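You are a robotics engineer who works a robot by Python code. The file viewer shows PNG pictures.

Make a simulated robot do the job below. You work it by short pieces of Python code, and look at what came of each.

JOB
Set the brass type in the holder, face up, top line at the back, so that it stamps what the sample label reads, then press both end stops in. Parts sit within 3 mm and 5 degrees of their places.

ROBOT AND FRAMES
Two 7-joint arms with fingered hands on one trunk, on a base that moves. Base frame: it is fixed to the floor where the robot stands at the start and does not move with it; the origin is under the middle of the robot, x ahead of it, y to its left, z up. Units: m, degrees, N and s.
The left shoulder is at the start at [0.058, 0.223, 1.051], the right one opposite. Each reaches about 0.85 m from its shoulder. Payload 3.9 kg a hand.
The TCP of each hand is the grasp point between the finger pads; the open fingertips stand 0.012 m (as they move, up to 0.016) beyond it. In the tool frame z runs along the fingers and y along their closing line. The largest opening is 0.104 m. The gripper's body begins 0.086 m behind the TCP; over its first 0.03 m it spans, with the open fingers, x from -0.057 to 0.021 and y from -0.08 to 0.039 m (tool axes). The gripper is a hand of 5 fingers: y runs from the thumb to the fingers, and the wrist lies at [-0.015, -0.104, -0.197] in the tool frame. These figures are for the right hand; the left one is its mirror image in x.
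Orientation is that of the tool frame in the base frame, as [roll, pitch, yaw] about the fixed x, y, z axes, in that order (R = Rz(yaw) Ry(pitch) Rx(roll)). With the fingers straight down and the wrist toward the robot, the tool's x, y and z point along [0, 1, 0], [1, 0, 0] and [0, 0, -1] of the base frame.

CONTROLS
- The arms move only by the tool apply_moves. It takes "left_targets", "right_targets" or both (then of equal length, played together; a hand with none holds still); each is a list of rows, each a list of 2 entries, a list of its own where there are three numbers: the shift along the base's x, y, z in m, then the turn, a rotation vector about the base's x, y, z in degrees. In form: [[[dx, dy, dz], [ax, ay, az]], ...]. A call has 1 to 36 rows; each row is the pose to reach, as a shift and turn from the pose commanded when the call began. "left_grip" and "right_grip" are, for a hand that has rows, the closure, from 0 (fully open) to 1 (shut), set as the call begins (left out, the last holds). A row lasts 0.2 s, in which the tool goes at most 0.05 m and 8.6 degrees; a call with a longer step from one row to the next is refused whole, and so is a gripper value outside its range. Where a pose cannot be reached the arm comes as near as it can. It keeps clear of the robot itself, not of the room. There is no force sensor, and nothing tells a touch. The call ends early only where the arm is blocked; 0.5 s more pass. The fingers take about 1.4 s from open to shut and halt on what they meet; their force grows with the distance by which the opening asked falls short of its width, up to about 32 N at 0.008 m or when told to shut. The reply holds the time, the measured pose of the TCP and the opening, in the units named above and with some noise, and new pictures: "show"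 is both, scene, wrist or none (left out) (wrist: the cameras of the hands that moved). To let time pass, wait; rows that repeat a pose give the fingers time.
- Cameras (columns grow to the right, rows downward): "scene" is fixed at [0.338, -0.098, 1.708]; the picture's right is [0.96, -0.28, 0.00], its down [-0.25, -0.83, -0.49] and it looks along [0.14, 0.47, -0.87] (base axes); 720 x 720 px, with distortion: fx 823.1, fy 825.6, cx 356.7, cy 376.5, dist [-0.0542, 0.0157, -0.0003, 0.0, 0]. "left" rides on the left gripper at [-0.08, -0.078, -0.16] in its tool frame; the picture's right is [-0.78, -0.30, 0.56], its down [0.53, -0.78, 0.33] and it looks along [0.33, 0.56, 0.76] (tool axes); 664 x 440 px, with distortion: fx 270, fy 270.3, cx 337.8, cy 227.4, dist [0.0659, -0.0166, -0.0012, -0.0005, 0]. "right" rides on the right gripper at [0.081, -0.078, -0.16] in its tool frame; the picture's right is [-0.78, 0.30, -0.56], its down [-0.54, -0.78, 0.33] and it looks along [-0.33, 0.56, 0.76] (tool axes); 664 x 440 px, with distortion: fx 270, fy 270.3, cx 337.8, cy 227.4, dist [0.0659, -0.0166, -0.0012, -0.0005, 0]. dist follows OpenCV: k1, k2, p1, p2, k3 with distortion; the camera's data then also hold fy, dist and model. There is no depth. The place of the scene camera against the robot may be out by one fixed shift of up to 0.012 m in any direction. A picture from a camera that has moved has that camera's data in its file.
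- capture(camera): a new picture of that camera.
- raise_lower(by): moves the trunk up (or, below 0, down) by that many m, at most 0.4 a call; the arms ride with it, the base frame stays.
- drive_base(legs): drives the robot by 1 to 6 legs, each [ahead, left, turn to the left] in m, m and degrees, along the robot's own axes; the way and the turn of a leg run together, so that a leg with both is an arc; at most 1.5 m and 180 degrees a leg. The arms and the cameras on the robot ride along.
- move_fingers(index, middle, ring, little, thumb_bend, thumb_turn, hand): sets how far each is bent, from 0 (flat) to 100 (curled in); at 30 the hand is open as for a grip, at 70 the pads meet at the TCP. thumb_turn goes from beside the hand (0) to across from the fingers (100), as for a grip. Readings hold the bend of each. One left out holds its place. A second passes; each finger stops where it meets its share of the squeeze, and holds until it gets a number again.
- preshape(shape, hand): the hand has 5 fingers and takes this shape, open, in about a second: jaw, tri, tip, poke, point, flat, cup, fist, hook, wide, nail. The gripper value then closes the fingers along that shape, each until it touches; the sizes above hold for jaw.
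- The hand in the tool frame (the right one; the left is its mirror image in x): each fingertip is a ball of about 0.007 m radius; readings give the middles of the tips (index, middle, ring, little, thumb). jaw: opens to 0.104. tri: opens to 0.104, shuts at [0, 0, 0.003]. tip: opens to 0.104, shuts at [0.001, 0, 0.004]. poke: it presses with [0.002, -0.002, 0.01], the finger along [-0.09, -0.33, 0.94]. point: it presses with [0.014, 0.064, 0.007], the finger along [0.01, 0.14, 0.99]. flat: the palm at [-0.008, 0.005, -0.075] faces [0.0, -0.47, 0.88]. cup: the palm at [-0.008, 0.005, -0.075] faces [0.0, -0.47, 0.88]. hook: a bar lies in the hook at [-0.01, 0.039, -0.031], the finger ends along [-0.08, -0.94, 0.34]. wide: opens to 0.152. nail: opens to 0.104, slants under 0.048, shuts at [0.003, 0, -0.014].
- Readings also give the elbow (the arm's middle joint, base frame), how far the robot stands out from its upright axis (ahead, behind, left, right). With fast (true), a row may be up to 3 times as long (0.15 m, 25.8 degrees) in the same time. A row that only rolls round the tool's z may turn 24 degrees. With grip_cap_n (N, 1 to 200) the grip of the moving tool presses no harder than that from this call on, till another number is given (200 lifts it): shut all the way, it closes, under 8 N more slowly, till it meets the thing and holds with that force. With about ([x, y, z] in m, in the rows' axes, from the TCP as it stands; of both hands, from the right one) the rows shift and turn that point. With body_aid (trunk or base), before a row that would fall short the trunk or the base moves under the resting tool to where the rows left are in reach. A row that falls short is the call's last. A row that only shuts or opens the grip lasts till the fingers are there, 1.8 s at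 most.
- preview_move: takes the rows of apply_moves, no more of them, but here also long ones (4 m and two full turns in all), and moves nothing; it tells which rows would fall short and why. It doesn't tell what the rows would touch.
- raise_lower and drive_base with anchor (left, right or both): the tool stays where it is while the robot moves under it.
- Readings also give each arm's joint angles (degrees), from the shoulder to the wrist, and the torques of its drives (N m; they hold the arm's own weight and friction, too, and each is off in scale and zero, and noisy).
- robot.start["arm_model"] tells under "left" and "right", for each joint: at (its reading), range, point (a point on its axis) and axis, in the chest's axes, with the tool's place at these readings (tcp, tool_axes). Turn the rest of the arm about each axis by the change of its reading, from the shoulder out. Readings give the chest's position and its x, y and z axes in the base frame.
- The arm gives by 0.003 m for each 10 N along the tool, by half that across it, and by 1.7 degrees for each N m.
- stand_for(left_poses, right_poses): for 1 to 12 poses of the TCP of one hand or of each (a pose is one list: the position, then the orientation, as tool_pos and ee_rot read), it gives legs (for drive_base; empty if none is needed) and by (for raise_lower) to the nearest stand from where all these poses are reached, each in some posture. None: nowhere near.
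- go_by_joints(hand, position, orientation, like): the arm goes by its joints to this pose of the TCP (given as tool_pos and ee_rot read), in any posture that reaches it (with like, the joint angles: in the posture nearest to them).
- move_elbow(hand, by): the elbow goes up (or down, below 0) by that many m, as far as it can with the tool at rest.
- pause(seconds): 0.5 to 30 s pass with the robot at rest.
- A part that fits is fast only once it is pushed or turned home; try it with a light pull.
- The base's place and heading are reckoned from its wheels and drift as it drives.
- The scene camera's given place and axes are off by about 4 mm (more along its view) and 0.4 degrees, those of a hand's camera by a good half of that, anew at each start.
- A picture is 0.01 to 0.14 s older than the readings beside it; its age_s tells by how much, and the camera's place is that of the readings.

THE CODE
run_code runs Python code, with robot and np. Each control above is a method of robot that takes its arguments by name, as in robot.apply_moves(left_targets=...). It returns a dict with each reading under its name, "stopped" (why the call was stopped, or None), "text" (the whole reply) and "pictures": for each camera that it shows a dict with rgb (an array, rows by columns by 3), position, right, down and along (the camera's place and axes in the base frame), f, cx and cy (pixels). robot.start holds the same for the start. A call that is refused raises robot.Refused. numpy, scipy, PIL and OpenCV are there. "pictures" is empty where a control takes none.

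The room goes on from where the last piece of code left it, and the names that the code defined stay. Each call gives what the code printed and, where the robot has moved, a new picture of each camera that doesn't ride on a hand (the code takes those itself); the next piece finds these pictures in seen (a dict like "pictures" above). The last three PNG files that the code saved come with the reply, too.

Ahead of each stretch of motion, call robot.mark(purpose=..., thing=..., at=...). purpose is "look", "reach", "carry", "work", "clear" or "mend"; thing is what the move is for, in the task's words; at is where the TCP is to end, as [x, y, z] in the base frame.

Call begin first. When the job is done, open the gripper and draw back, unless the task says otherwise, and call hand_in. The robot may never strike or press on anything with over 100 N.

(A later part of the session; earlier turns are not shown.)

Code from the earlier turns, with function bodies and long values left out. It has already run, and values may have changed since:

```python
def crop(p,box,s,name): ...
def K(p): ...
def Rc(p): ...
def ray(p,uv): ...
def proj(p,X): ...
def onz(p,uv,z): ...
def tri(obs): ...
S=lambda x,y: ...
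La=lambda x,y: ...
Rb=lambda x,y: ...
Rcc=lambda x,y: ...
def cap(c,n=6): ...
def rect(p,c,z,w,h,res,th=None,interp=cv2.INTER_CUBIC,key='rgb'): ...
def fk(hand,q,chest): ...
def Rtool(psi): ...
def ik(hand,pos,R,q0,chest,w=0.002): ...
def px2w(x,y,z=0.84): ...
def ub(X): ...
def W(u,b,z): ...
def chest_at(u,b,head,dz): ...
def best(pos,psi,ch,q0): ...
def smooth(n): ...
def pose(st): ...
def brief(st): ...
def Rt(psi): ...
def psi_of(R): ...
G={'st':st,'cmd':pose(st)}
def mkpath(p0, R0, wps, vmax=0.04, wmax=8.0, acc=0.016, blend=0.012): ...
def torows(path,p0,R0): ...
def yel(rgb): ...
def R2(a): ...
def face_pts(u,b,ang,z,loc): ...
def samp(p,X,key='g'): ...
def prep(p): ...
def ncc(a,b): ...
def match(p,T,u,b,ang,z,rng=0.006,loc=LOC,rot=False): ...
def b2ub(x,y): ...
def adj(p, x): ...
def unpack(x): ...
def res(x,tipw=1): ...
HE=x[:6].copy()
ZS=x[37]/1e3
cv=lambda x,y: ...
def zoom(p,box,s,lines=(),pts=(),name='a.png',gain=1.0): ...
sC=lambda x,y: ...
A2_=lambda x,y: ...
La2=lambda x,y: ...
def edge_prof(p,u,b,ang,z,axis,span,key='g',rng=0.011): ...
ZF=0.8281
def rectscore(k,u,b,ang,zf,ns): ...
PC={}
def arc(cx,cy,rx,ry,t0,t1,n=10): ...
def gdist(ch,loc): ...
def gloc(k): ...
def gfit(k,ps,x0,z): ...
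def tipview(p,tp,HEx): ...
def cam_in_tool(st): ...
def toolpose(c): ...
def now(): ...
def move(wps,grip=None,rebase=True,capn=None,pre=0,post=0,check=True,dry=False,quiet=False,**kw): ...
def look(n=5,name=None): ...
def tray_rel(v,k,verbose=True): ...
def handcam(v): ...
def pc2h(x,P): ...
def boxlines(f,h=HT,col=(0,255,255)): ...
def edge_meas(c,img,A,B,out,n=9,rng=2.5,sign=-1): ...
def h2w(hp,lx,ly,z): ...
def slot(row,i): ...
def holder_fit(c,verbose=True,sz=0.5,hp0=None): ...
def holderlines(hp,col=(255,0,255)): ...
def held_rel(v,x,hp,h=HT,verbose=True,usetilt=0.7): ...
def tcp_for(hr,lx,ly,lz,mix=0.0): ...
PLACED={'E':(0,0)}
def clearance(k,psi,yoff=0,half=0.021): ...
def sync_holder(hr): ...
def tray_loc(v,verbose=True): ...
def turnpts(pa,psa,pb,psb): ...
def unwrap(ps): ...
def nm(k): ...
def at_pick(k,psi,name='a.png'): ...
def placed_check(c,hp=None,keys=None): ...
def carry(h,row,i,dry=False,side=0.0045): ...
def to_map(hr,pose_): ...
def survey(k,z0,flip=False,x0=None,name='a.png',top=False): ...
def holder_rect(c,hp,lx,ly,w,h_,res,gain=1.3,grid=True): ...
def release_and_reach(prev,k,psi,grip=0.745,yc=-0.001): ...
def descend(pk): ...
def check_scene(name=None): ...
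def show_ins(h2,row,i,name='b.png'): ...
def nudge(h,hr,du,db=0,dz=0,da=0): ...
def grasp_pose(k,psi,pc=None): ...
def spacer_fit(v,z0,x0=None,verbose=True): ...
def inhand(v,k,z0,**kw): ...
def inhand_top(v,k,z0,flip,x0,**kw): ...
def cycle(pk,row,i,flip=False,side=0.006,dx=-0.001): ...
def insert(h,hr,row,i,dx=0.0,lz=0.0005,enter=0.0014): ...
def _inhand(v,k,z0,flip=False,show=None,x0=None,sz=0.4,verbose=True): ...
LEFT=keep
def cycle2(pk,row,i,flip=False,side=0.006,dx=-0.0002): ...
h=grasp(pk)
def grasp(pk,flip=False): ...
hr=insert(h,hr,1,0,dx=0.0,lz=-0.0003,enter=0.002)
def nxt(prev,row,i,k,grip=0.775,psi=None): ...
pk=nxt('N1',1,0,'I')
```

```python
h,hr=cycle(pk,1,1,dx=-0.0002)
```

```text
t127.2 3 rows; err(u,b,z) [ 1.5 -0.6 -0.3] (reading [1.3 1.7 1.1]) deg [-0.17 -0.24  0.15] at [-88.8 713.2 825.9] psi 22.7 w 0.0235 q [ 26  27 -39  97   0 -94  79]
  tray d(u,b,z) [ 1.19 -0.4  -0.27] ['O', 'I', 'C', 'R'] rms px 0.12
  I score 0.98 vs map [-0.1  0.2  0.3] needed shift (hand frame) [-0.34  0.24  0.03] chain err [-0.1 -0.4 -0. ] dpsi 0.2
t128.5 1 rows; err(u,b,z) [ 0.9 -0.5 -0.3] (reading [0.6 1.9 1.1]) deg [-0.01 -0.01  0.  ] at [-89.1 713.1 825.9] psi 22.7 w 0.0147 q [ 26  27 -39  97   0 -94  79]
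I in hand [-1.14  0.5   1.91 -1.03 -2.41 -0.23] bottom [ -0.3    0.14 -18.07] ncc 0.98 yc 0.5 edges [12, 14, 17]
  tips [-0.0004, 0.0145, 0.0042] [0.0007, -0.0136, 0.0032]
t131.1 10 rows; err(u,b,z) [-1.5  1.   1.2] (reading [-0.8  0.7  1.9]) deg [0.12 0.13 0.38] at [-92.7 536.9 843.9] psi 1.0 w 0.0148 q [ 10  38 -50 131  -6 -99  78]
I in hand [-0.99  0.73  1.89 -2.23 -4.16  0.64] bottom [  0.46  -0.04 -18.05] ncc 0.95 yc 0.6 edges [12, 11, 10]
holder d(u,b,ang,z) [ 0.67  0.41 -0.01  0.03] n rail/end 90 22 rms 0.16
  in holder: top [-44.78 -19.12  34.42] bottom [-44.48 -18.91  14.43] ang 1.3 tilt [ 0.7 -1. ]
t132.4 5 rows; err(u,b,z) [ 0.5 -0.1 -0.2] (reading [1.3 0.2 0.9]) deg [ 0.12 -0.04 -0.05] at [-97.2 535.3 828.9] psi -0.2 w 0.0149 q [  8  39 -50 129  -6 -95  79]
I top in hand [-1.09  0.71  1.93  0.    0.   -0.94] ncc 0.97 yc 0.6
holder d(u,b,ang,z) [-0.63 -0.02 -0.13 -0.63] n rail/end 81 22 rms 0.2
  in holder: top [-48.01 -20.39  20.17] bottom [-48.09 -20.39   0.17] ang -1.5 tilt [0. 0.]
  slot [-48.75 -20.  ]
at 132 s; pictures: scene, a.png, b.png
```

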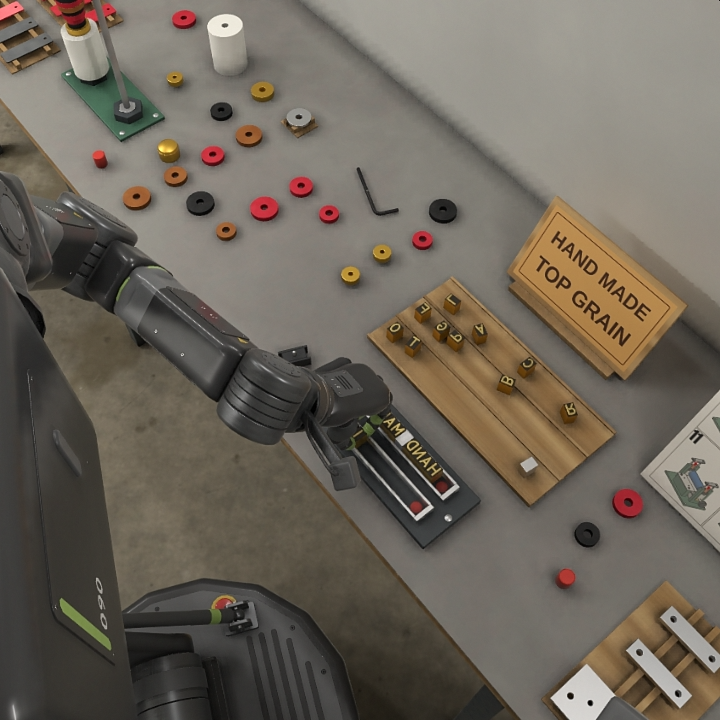

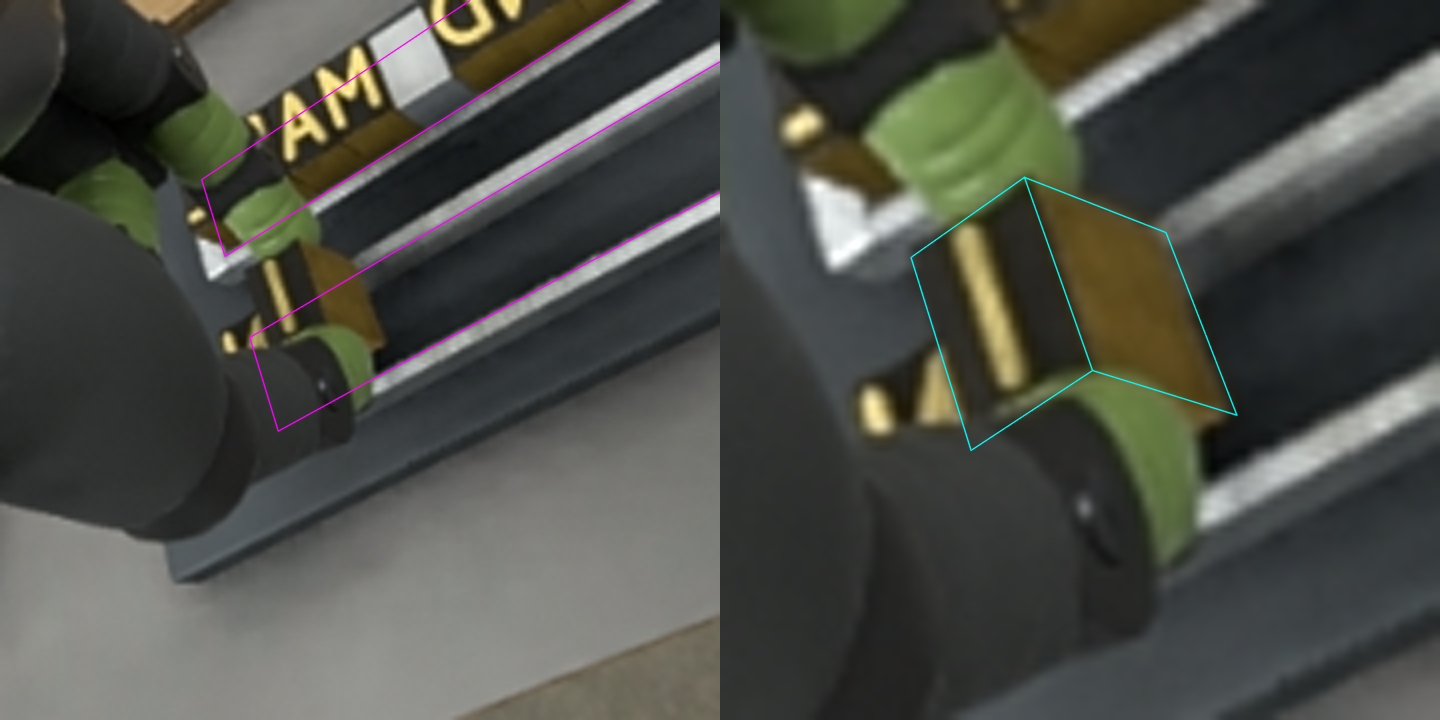

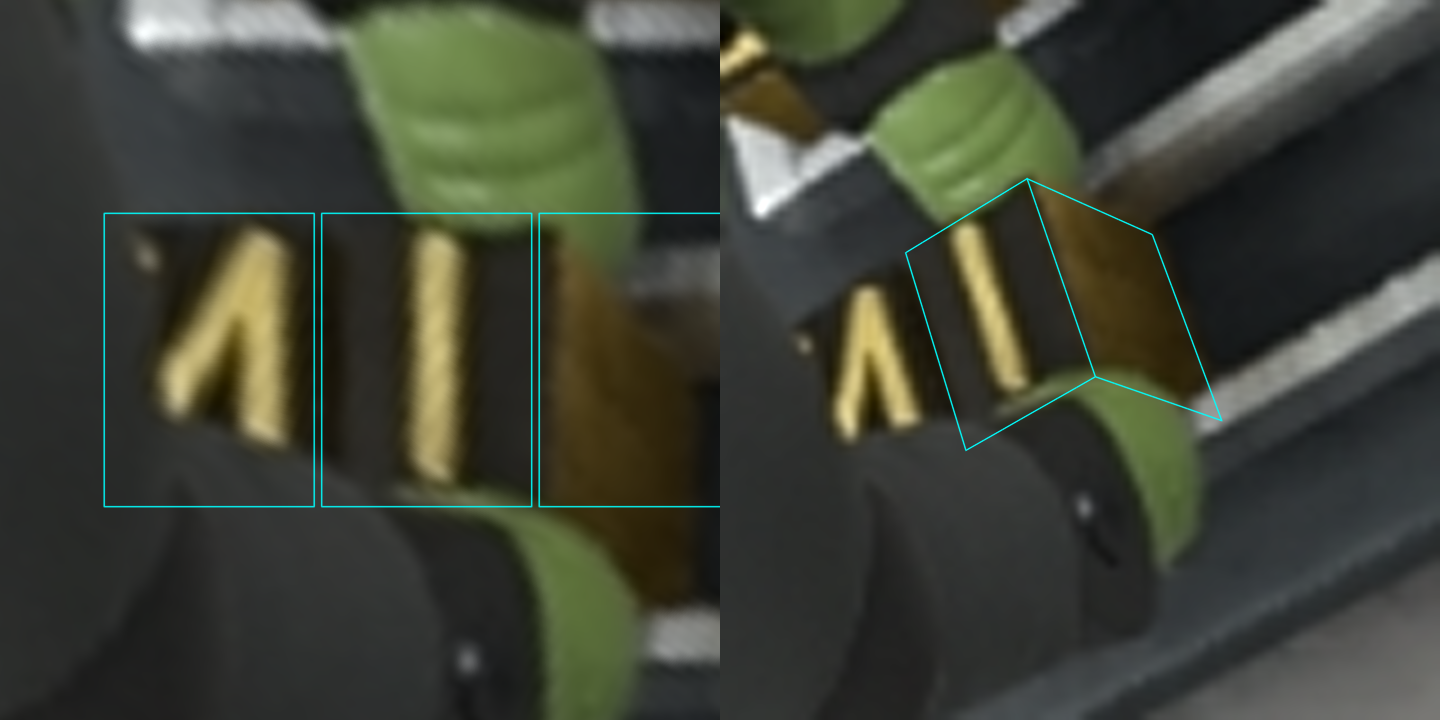

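```python
pk=nxt('I',1,1,'A1')
```

```text
scene: hidden or changed []
t134.0 1 rows; err(u,b,z) [ 0.5 -0.4 -0.4] (reading [1.2 0.1 0.7]) deg [ 0.11 -0.01 -0.03] at [-97.2 535.1 828.7] psi -0.2 w 0.0226 q [  8  39 -50 129  -6 -95  79]
clearance {'idx': (np.float64(21.7), 'P'), 'thb': (np.float64(16.2), 'L')}
t138.0 18 rows; err(u,b,z) [ 2.3 -0.5 -2.4] (reading [ 4.1  0.2 -1.1]) deg [-0.31  0.47 -0.25] at [-113.5  749.8  845.6] psi -111.4 w 0.0222 q [ 52  40 -54  57  99 -77 -86]
  tray d(u,b,z) [-1.97 -0.52 -1.19] ['O', 'S2', 'P', 'L', 'T', 'F', 'G'] rms px 0.15
  A1 score 0.75 vs map [-0.  -0.1  1.8] needed shift (hand frame) [  1.49  -4.11 -20.56] chain err [ 1.6 -4.  -1.2] dpsi 2.0
scene: hidden or changed []
{'E': [(-0.3), (0.6), (-1.7), (0.8)], 'D2': [(-0.3), (0.5), (-1.2), (0.9)], 'A3': [(-0.4), (0.1), (-1.4), (1.0)], 'M': [(-0.3), (0.3), (-1.6), (1.0)], 'S1': [(-0.5), (0.4), (-0.7), (1.0)], 'D1': [(-0.3), (0.6), (-0.9), (0.9)], 'N2': [(-0.3), (0.1), (-1.5), (0.9)], 'A2': [(-0.5), (-0.2), (-0.4), (1.0)], 'H': [(-0.2), (0.0), (-1.1), (0.9)], 'N1': [(-0.7), (0.1), (-1.4), (0.9)], 'I': [(0.5), (-0.1), (-0.8), (1.0)]}
at 138 s; pictures: scene, a.png
```

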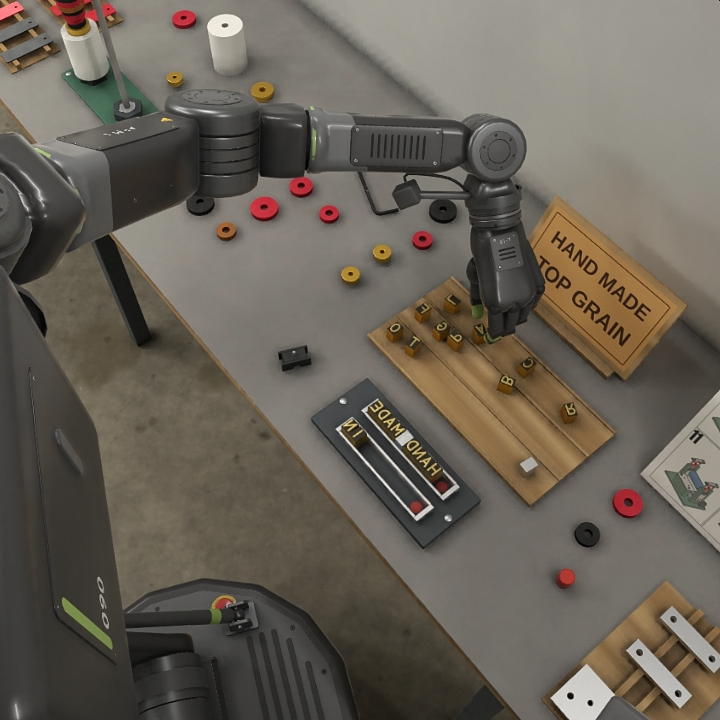

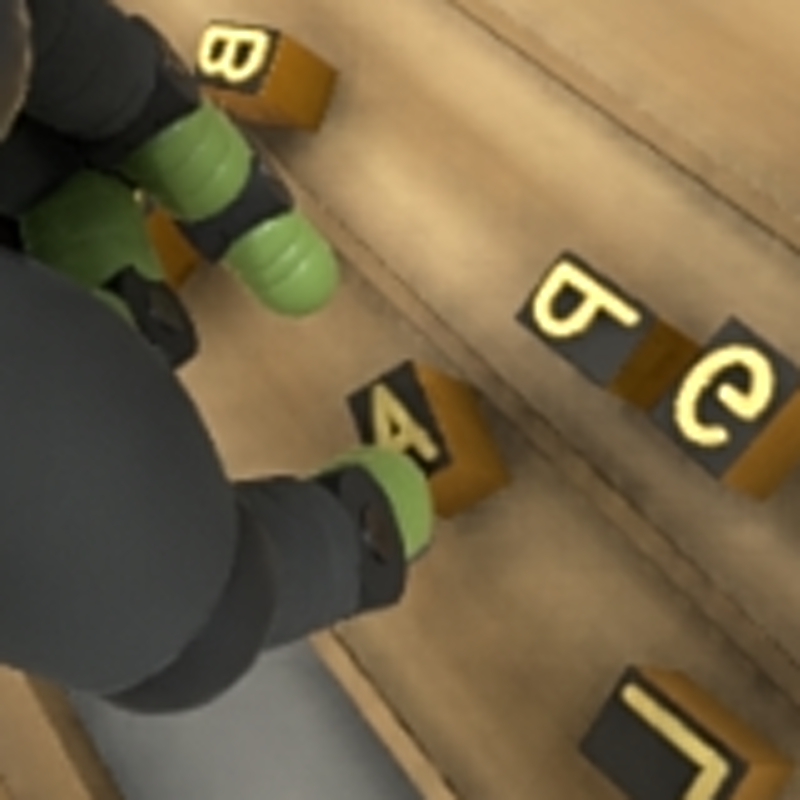

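```python
def descend(pk,grip=None,minsc=0.7):
    assert pk['sc']>minsc and np.linalg.norm(pk['e'][:2])<0.006
    move([(pk['tg']+[0,0,0.015],pk['Rg'],0.008),(pk['tg']+[0,0,0.0003],pk['Rg'],0.007)],rebase=False,blend=0.003,check=False,grip=grip)
    return at_pick(pk['k'],pk['psi'],name='c.png')
pk=descend(pk,grip=0.74)
h,hr=cycle2(pk,1,2,side=0.007,dx=-0.0003)
```

```text
t139.1 4 rows; err(u,b,z) [-3.3  0.4  1.7] (reading [-3.1  0.7  1.6]) deg [ 0.15 -0.03  0.13] at [-119.1  750.7  828.2] psi -111.1 w 0.0252 q [ 51  40 -56  56 100 -75 -88]
  tray d(u,b,z) [-1.18  0.01 -0.44] ['O', 'S2', 'P', 'L', 'T', 'F', 'A1', 'G'] rms px 0.18
  A1 score 0.96 vs map [ 0.  -0.   1.2] needed shift (hand frame) [-0.48  2.13 -2.41] chain err [-0.4  2.1  2.1] dpsi 1.0
t139.9 1 rows; err(u,b,z) [-2.3  0.8  0.7] (reading [-0.2  2.3  0.4]) deg [ 0.09 -0.01  0.25] at [-118.   751.1  826.9] psi -110.9 w 0.0252 q [ 52  40 -56  54 100 -75 -89]
t141.3 1 rows; err(u,b,z) [-2.   0.4  0.4] (reading [0.1 2.  0.1]) deg [ 0.1  -0.02  0.25] at [-117.8  750.7  826.6] psi -110.9 w 0.0154 q [ 51  40 -56  54 100 -75 -88]
A1 in hand [ 0.24  0.45  1.86 -2.16 -0.84  0.16] bottom [  0.53  -0.31 -18.12] ncc 0.95 yc 0.1 edges [11, 9, 12]
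  tips [-0.0009, 0.0138, 0.004] [0.0002, -0.0136, 0.0024]
t145.7 20 rows; err(u,b,z) [1.  0.5 0.4] (reading [-0.2 -0.8  0.3]) deg [ 0.19  0.05 -0.34] at [-77.5 536.5 843.1] psi -0.1 w 0.0138 q [  14   37  -55  129   -4 -100   81]
A1 in hand [ 0.39 -0.06  1.91 -1.76 -2.27  0.32] bottom [  1.18  -0.67 -18.07] ncc 0.97 yc 0.1 edges [11, 11, 8]
holder d(u,b,ang,z) [ 0.27  0.48 -0.03  0.3 ] n rail/end 83 20 rms 0.16
  in holder: top [-27.82 -20.52  33.36] bottom [-27.99 -20.16  13.36] ang -0.1 tilt [1.  0.3]
t147.0 5 rows; err(u,b,z) [ 1.4 -0.   1.3] (reading [1.6 0.9 0.6]) deg [-0.01  0.02  0.35] at [-84.4 536.2 830.4] psi 0.5 w 0.0139 q [ 14  39 -56 128  -4 -97  83]
A1 top in hand [ 0.59 -0.09  1.9   0.    0.    0.99] ncc 0.98 yc -0.1
holder d(u,b,ang,z) [ 0.73 -0.41  0.    0.75] n rail/end 78 20 rms 0.16
  in holder: top [-34.99 -19.89  20.27] bottom [-35.06 -19.89   0.27] ang 1.0 tilt [0. 0.]
  slot [-35.7 -20. ]
at 147 s; pictures: scene, c.png, a.png, b.png
```

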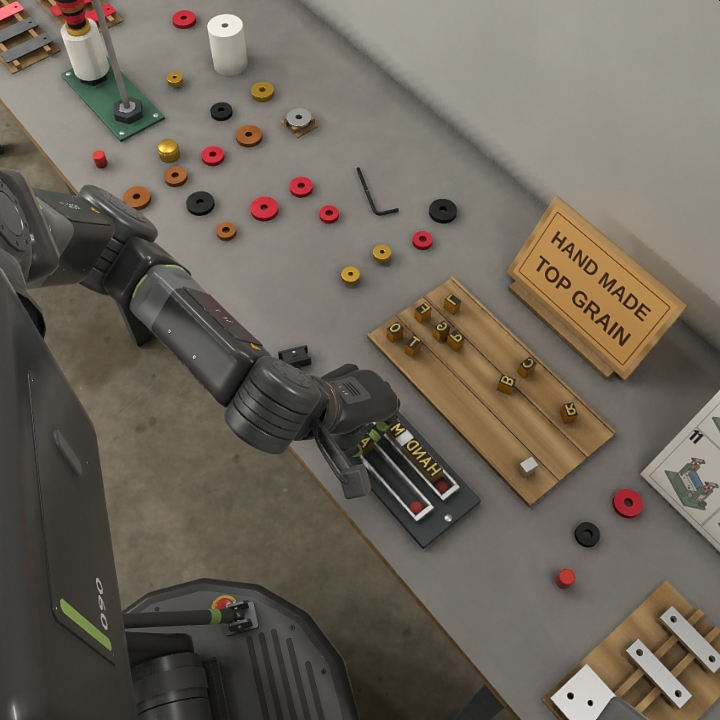

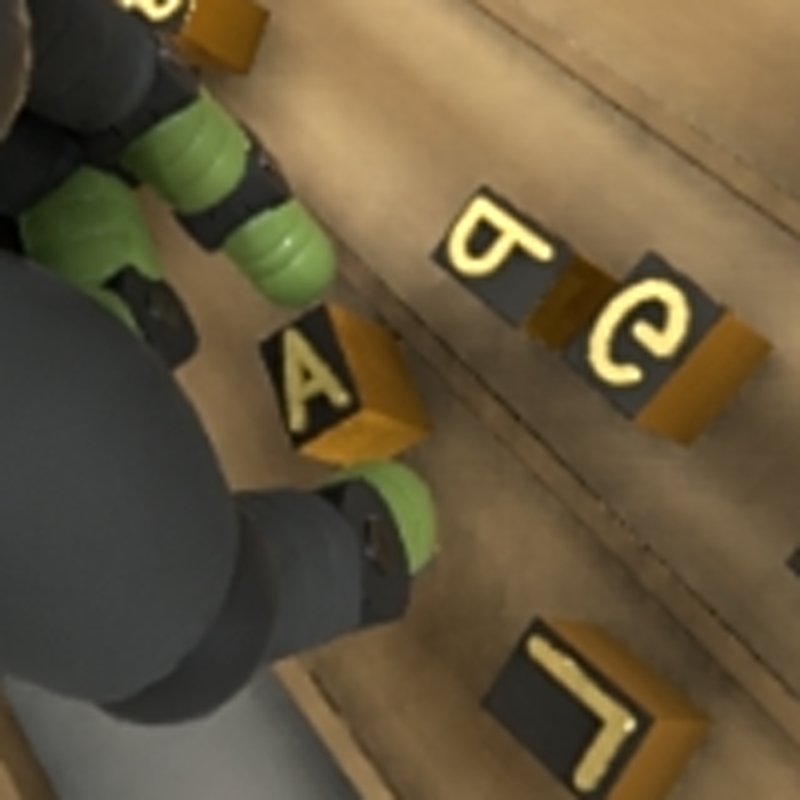

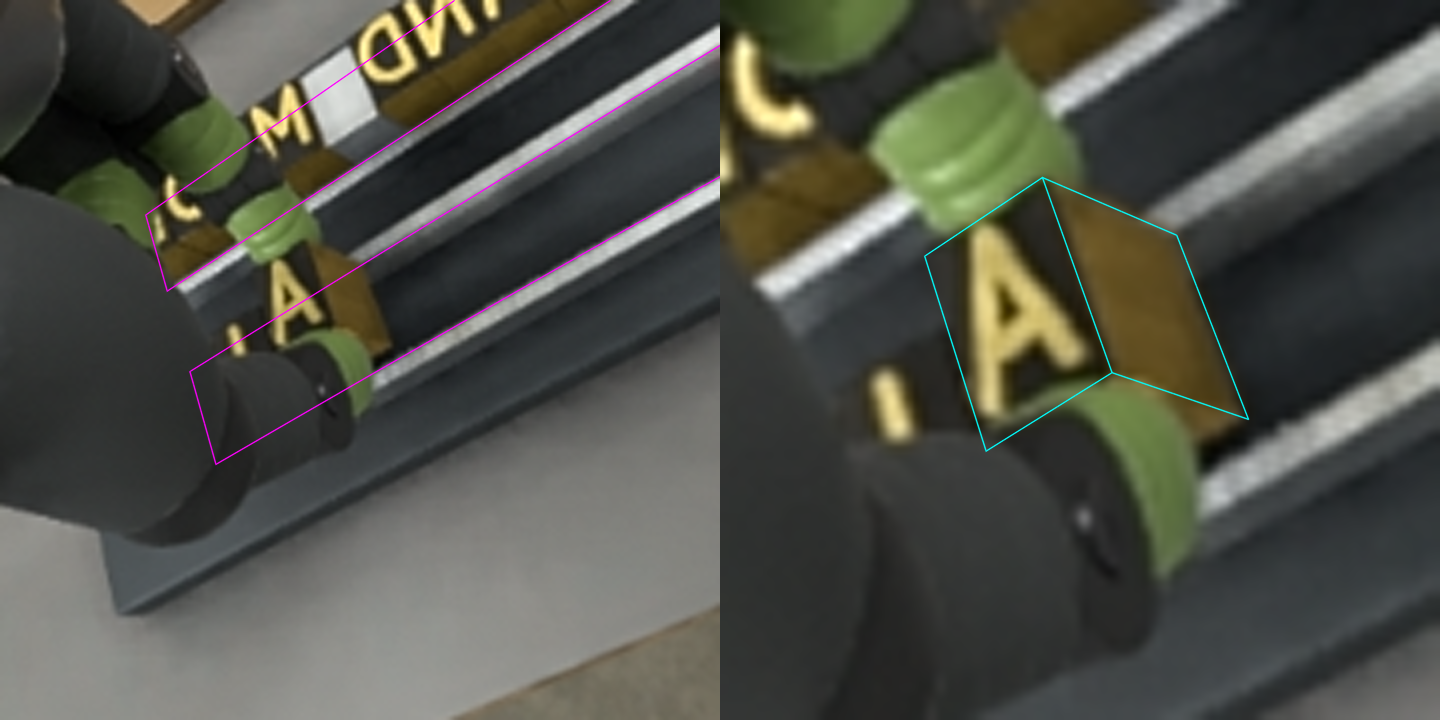

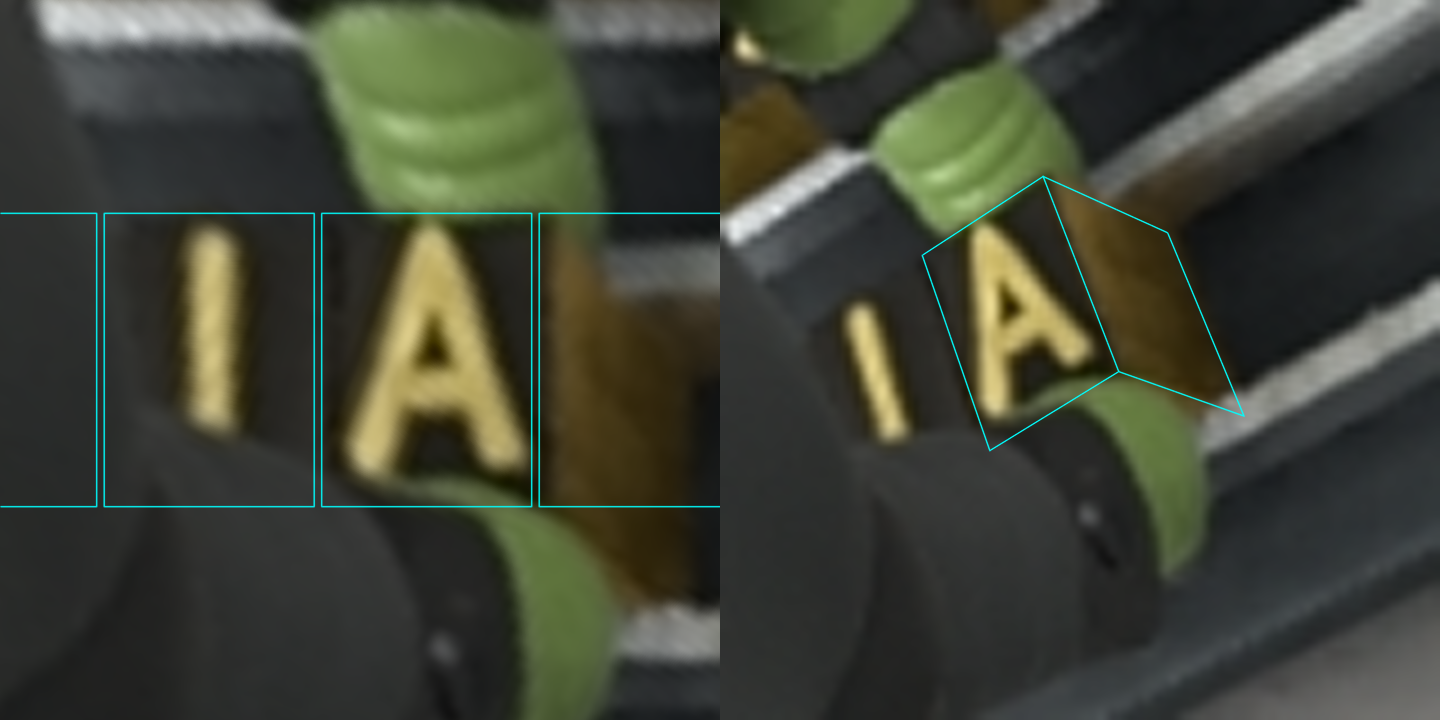

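```python
p,R=G['cmd']; tg,Rg=grasp_pose('R',PC['R'][2]); a=np.array([p[0],p[1],0.86]); b_=np.array([tg[0],tg[1],0.86])
path=mkpath(p,R,[(a,R,0.02)]+turnpts(a,psi_of(R),b_,PC['R'][2])+[(tg+W(0,0.004,-0.003),Rg)])
pv=robot.preview_move(left_targets=torows(path,p,R))['text']; print(pv)
if pv.startswith('every row'):
    pk=nxt('A1',1,2,'R')
```

```text
every row is in reach
left fingertips at the last pose, as now bent (base frame): [[0.716, 0.246, 0.818], [0.726, 0.262, 0.881], [0.743, 0.262, 0.888], [0.756, 0.263, 0.892], [0.718, 0.274, 0.819]]
scene: hidden or changed []
t148.6 1 rows; err(u,b,z) [ 1.  -0.3  0.8] (reading [ 0.4 -0.4 -0.1]) deg [-0.02  0.05  0.33] at [-84.9 536.  829.9] psi 0.4 w 0.0223 q [ 14  39 -56 128  -5 -97  83]
clearance {'idx': (np.float64(62.3), 'S2'), 'thb': (np.float64(41.6), 'C')}
t152.9 19 rows; err(u,b,z) [-2.  -0.4 -0.5] (reading [-0.3  0.8 -0.3]) deg [ 0.   -0.02  0.38] at [ 33.8 758.4 847.5] psi -116.6 w 0.0223 q [ 63  17 -60  33  96 -76 -90]
  tray d(u,b,z) [-1.7  -0.64 -0.67] ['S2', 'C'] rms px 0.1
  R score 0.84 vs map [ 0.  -0.2  1. ] needed shift (hand frame) [  0.24   0.54 -21.93] chain err [0.1 0.4 0.1] dpsi 0.7
scene: hidden or changed ['R?']
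{'E': [(-0.3), (0.6), (-2.1), (0.9)], 'D2': [(-0.3), (0.5), (-1.3), (0.9)], 'A3': [(-0.4), (0.0), (-1.5), (1.0)], 'M': [(-0.3), (0.3), (-1.6), (1.0)], 'S1': [(-0.5), (0.2), (-0.8), (0.9)], 'D1': [(-0.3), (0.6), (-1.1), (0.9)], 'N2': [(-0.3), (0.1), (-1.6), (0.9)], 'A2': [(-0.5), (-0.2), (-0.3), (1.0)], 'H': [(-0.2), (0.0), (-1.0), (0.9)], 'N1': [(-0.6), (0.1), (-1.3), (0.9)], 'I': [(0.5), (-0.1), (-0.2), (1.0)], 'A1': [(0.6), (0.4), (1.1), (1.0)]}
at 153 s; pictures: scene, a.png
```

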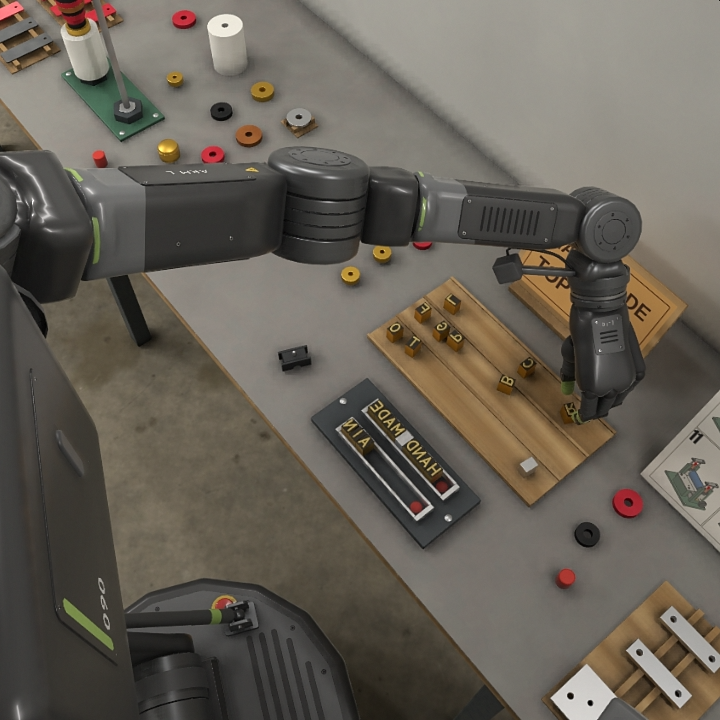

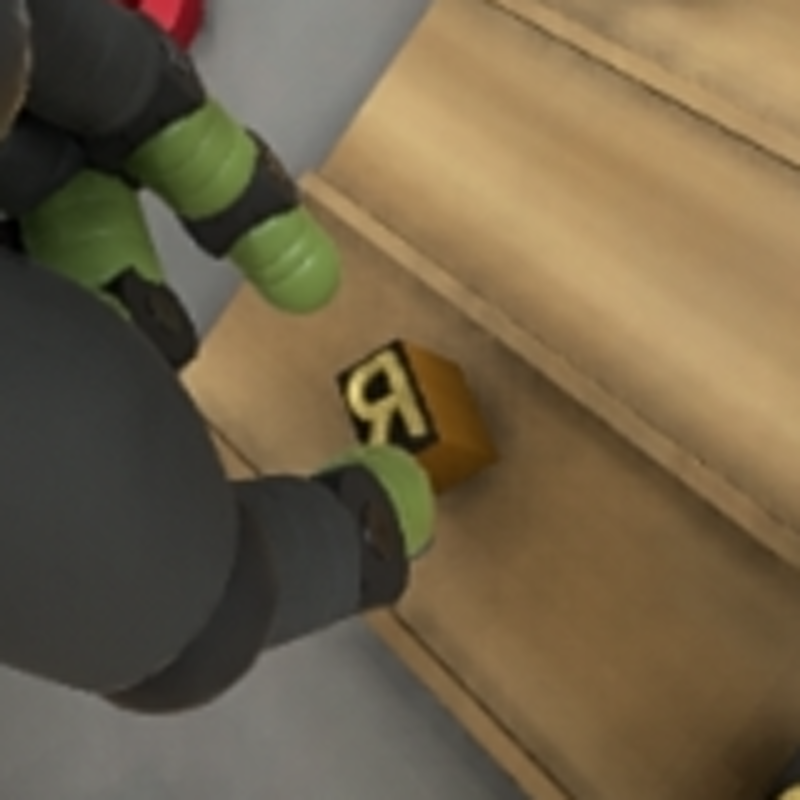

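```python
pk=descend(pk)
h,hr=cycle2(pk,1,3,side=0.007,dx=-0.0003)
```

```text
t154.2 4 rows; err(u,b,z) [ 0.6 -0.8 -1.4] (reading [ 0.4 -0.6 -2.2]) deg [ 0.05 -0.11 -0.16] at [ 36.5 757.7 825.1] psi -117.1 w 0.0223 q [ 63  12 -59  23  96 -76 -96]
  tray d(u,b,z) [-0.07 -1.05  0.11] ['S2', 'C', 'R'] rms px 0.16
  R score 0.91 vs map [ 0.2 -0.2  0.1] needed shift (hand frame) [ 0.46 -0.42  1.22] chain err [ 0.5 -0.6 -1.5] dpsi 0.2
t155.4 1 rows; err(u,b,z) [-0.2 -1.   0.1] (reading [-0.5 -0.8 -0.8]) deg [ 0.01 -0.01  0.01] at [ 36.4 757.8 825.1] psi -117.1 w 0.0142 q [ 63  12 -59  23  96 -76 -96]
R in hand [-1.16  0.38  3.05 -3.25 -2.52  0.42] bottom [ -0.28  -0.75 -16.9 ] ncc 0.92 yc -0.2 edges [10, 11, 17]
  tips [-0.0006, 0.0134, 0.0037] [-0.0001, -0.0139, 0.003]
t160.1 21 rows; err(u,b,z) [-1.5  1.3  1.4] (reading [1.  1.4 1.4]) deg [-0.09 -0.01  0.19] at [-65.5 537.5 842.9] psi 0.2 w 0.0141 q [  20   37  -61  128   -2 -101   86]
R in hand [-1.31  0.07  3.07 -2.9  -4.15  0.64] bottom [  0.14  -0.93 -16.85] ncc 0.95 yc -0.2 edges [11, 10, 8]
holder d(u,b,ang,z) [-0.63  0.55 -0.    0.31] n rail/end 72 20 rms 0.16
  in holder: top [-16.64 -19.6   34.34] bottom [-16.25 -19.53  14.34] ang 0.4 tilt [ 0.2 -1. ]
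t161.4 5 rows; err(u,b,z) [0.2 0.6 1. ] (reading [0.8 0.8 1.4]) deg [0.02 0.02 0.01] at [-71.2 537.  829.5] psi -0.2 w 0.0141 q [ 19  39 -62 127  -2 -98  87]
R top in hand [-1.2   0.01  3.12  0.    0.   -0.9 ] ncc 0.95 yc -0.2
holder d(u,b,ang,z) [ 0.02  0.41 -0.    0.22] n rail/end 66 20 rms 0.14
  in holder: top [-22.87 -19.94  21.09] bottom [-22.85 -19.95   1.09] ang -1.5 tilt [0. 0.]
  slot [-22.65 -20.  ]
at 161 s; pictures: scene, c.png, a.png, b.png
```

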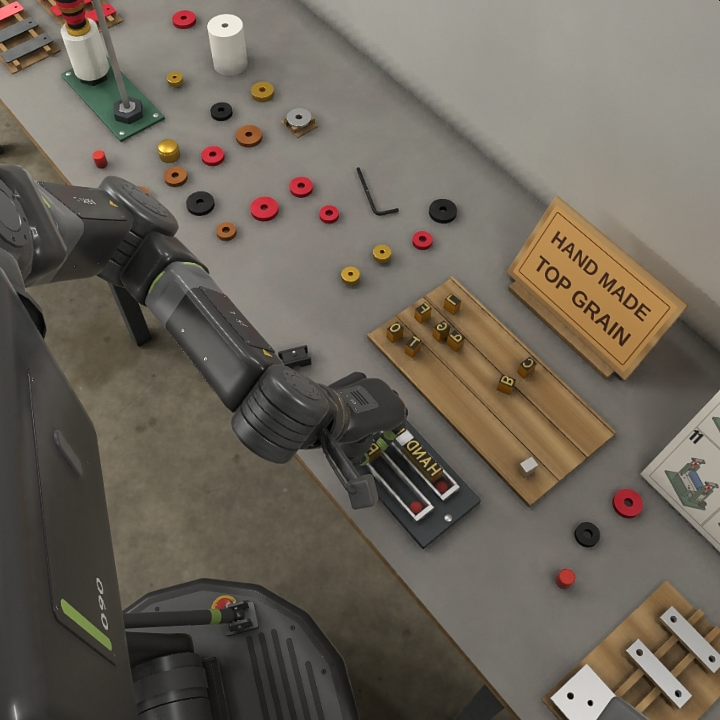

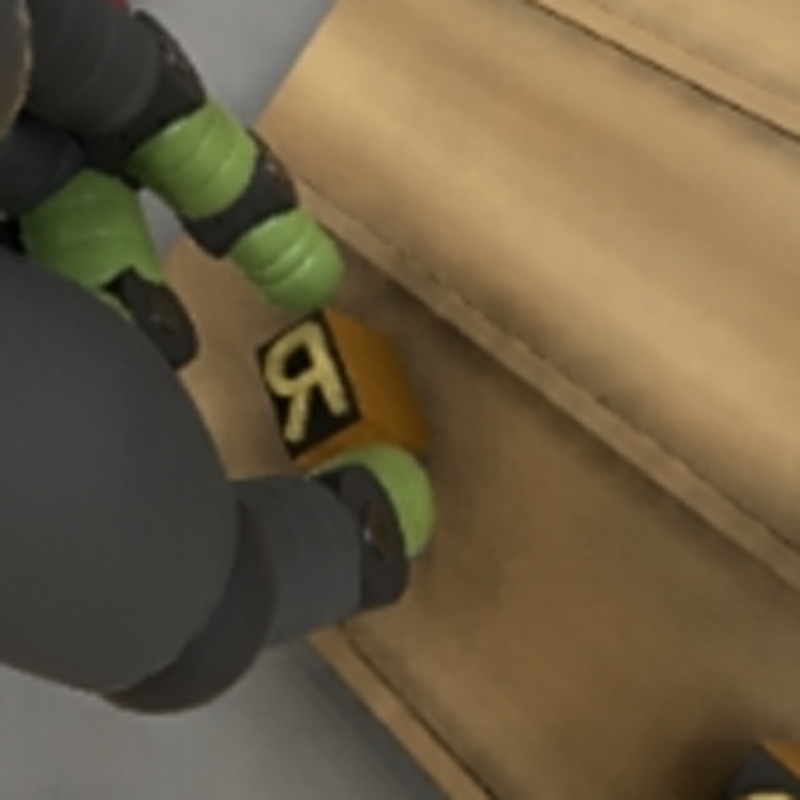

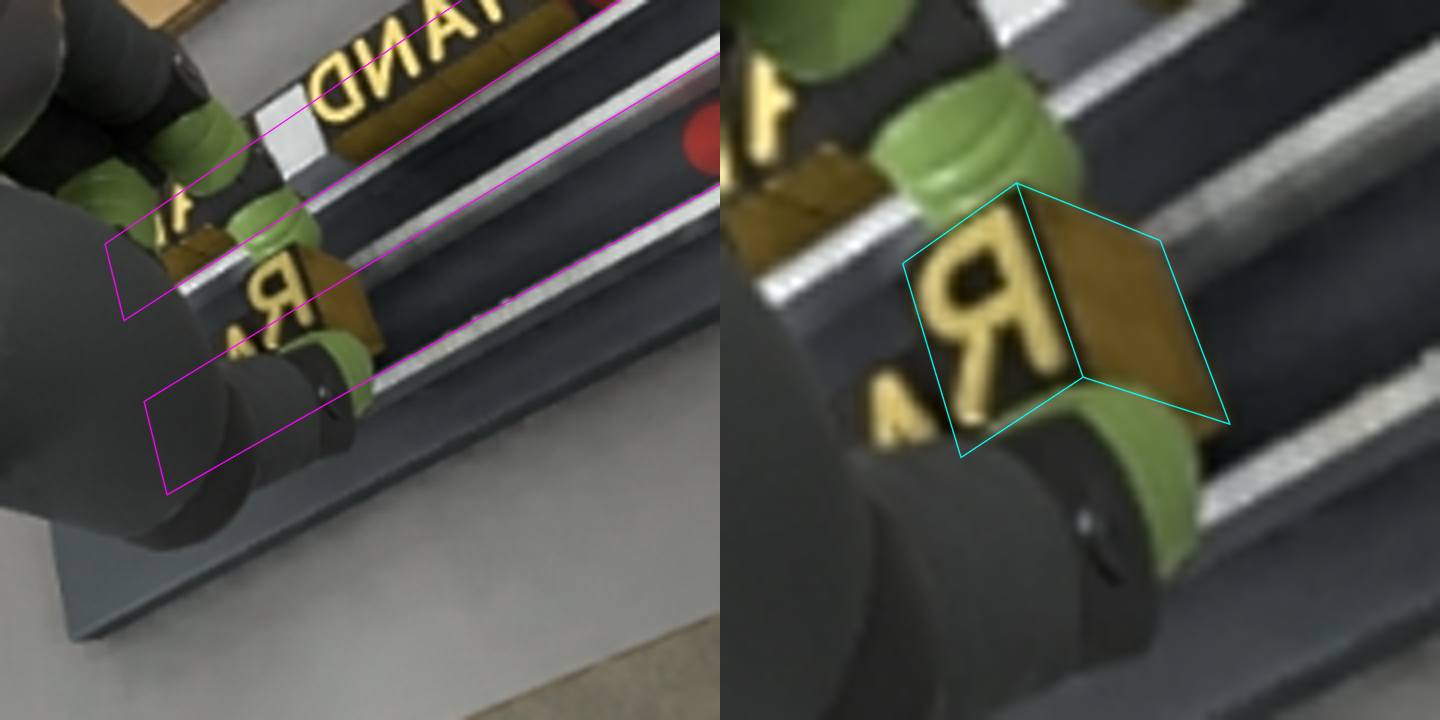

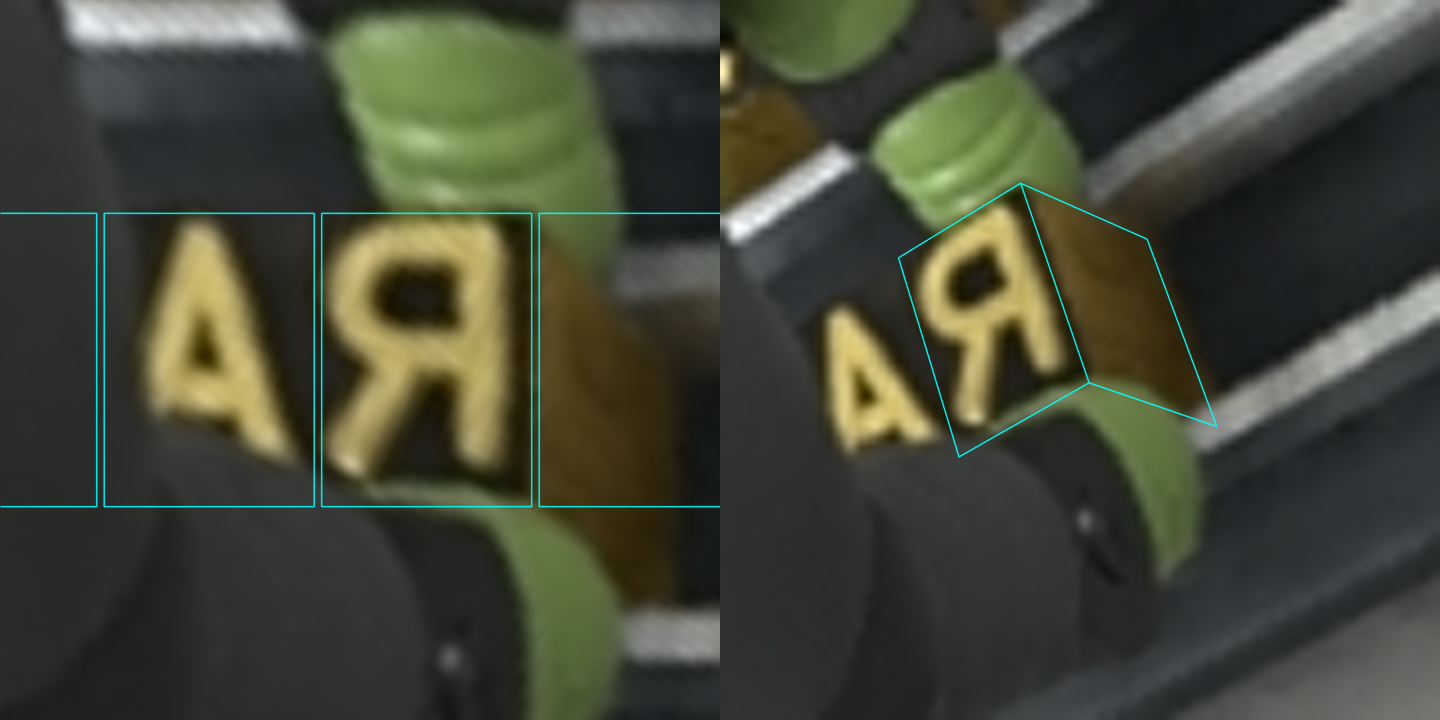

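```python
YOFF=0.0011
pk=nxt('R',1,3,'G')
```

```text
scene: hidden or changed []
t162.8 1 rows; err(u,b,z) [-0.6  0.8  0.3] (reading [ 0.9 -0.2 -0.4]) deg [ 0.05  0.15 -0.  ] at [-72.1 537.2 828.9] psi -0.2 w 0.0238 q [ 19  39 -62 127  -2 -98  87]
clearance {'idx': (np.float64(8.2), 'L'), 'thb': (np.float64(0.9), 'T')}
t165.2 9 rows; err(u,b,z) [-0.3 -0.5 -0.6] (reading [0.4 0.4 0.6]) deg [ 0.17  0.23 -0.2 ] at [-149.1  716.6  847.4] psi 0.8 w 0.0234 q [ 29  51 -49 107  20 -75  71]
  tray d(u,b,z) [-0.23 -0.4  -0.6 ] ['O', 'P', 'C', 'L', 'T', 'G'] rms px 0.14
  G score 0.86 vs map [ 0.1 -0.2 -2.2] needed shift (hand frame) [  0.22  -0.06 -21.8 ] chain err [-0.1 -0.   0. ] dpsi -2.0
scene: hidden or changed ['F?', 'G?', 'L?', 'P?']
{'E': [(-0.3), (0.6), (-1.7), (0.9)], 'D2': [(-0.3), (0.5), (-1.4), (0.9)], 'A3': [(-0.3), (0.0), (-1.6), (1.0)], 'M': [(-0.2), (0.5), (-0.6), (1.0)], 'S1': [(-0.3), (0.2), (-0.7), (0.9)], 'D1': [(-0.3), (0.6), (-1.0), (0.9)], 'N2': [(-0.3), (0.1), (-1.5), (0.9)], 'A2': [(-0.5), (-0.2), (-0.4), (1.0)], 'H': [(-0.2), (0.0), (-1.0), (0.9)], 'N1': [(-0.6), (0.1), (-1.1), (0.9)], 'I': [(-0.2), (0.2), (0.1), (1.0)], 'A1': [(-0.3), (0.4), (0.5), (1.0)], 'R': [(-0.5), (0.0), (-1.0), (0.9)]}
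at 165 s; pictures: scene, a.png
```

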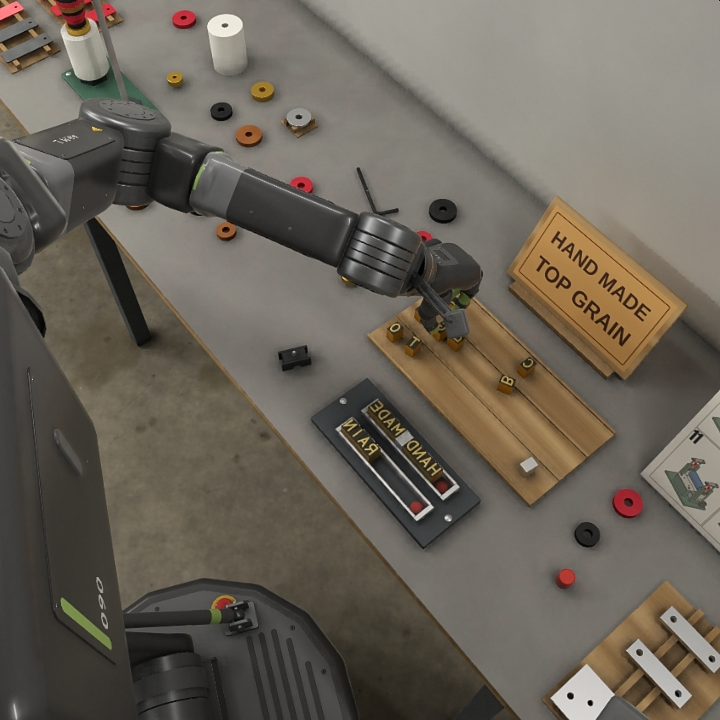

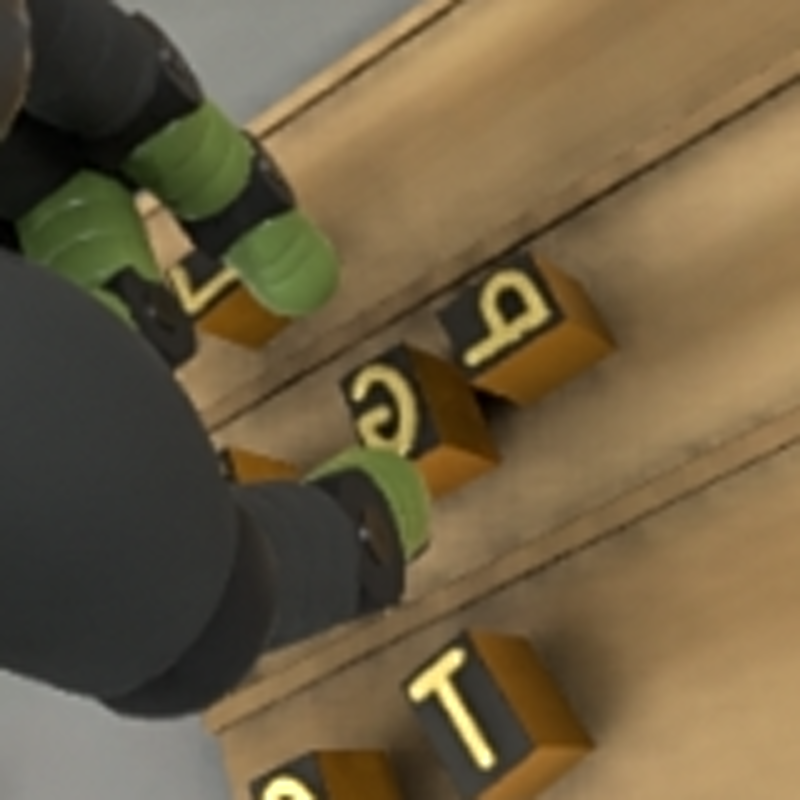

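```python
pk['psi']=-0.3; pk['Rg']=Rt(-0.3)
pk=descend(pk)
h,hr=cycle2(pk,1,4,side=0.006,dx=-0.0003)
YOFF=0.0008
```

```text
t166.5 4 rows; err(u,b,z) [-1.1 -1.2 -0.6] (reading [ 0.4 -1.4 -0.8]) deg [ 0.16 -0.18  0.07] at [-149.9  715.6  825.9] psi -0.2 w 0.0234 q [ 27  50 -49 105  17 -71  72]
  tray d(u,b,z) [-0.64  0.12 -0.27] ['O', 'P', 'C', 'T', 'G'] rms px 0.14
  G score 0.92 vs map [0.1 0.  1.1] needed shift (hand frame) [ 0.47  1.56 -0.02] chain err [-1.4 -0.1 -0.3] dpsi 2.3
t167.5 1 rows; err(u,b,z) [ 0.8  0.2 -1.3] (reading [ 1.2 -0.1 -1. ]) deg [-0.13  0.02 -0.03] at [-148.5  715.7  824.9] psi -0.3 w 0.0158 q [ 27  50 -50 105  17 -71  72]
G in hand [-0.91 -0.39  1.88 -4.58 -2.66  0.77] bottom [  0.02  -1.98 -18.03] ncc 0.96 yc -0.6 edges [11, 13, 10]
  tips [-0.0011, 0.0133, 0.0038] [-0.0004, -0.0144, 0.0029]
t170.2 11 rows; err(u,b,z) [ 1.2 -0.4 -1.9] (reading [ 1.4  1.1 -1.7]) deg [-0.29  0.33  0.09] at [-51.  536.7 840.8] psi -0.2 w 0.0145 q [  22   35  -62  126   -2 -101   86]
G in hand [-0.98 -0.24  1.84 -3.62 -3.39  0.85] bottom [  0.21  -1.49 -18.08] ncc 0.94 yc -0.3 edges [11, 11, 4]
holder d(u,b,ang,z) [ 0.46 -0.9   0.02  0.21] n rail/end 60 20 rms 0.16
  in holder: top [ -2.92 -19.31  31.12] bottom [ -2.7  -19.56  11.12] ang 0.1 tilt [-0.3 -0.5]
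t171.7 5 rows; err(u,b,z) [ 0.3 -0.9  2.5] (reading [ 1.4 -0.2  3.7]) deg [ 0.06 -0.19  0.24] at [-58.3 536.1 831.6] psi -0.2 w 0.0144 q [ 20  36 -62 126  -2 -99  86]
G top in hand [-1.05 -0.02  1.89  0.    0.    0.63] ncc 0.93 yc -0.3
holder d(u,b,ang,z) [-0.24 -0.59  0.01 -0.18] n rail/end 64 20 rms 0.21
  in holder: top [ -9.6  -19.96  22.38] bottom [ -9.54 -20.04   2.38] ang -0.0 tilt [0. 0.]
  slot [ -9.6 -20. ]
at 172 s; pictures: scene, c.png, a.png, b.png
```

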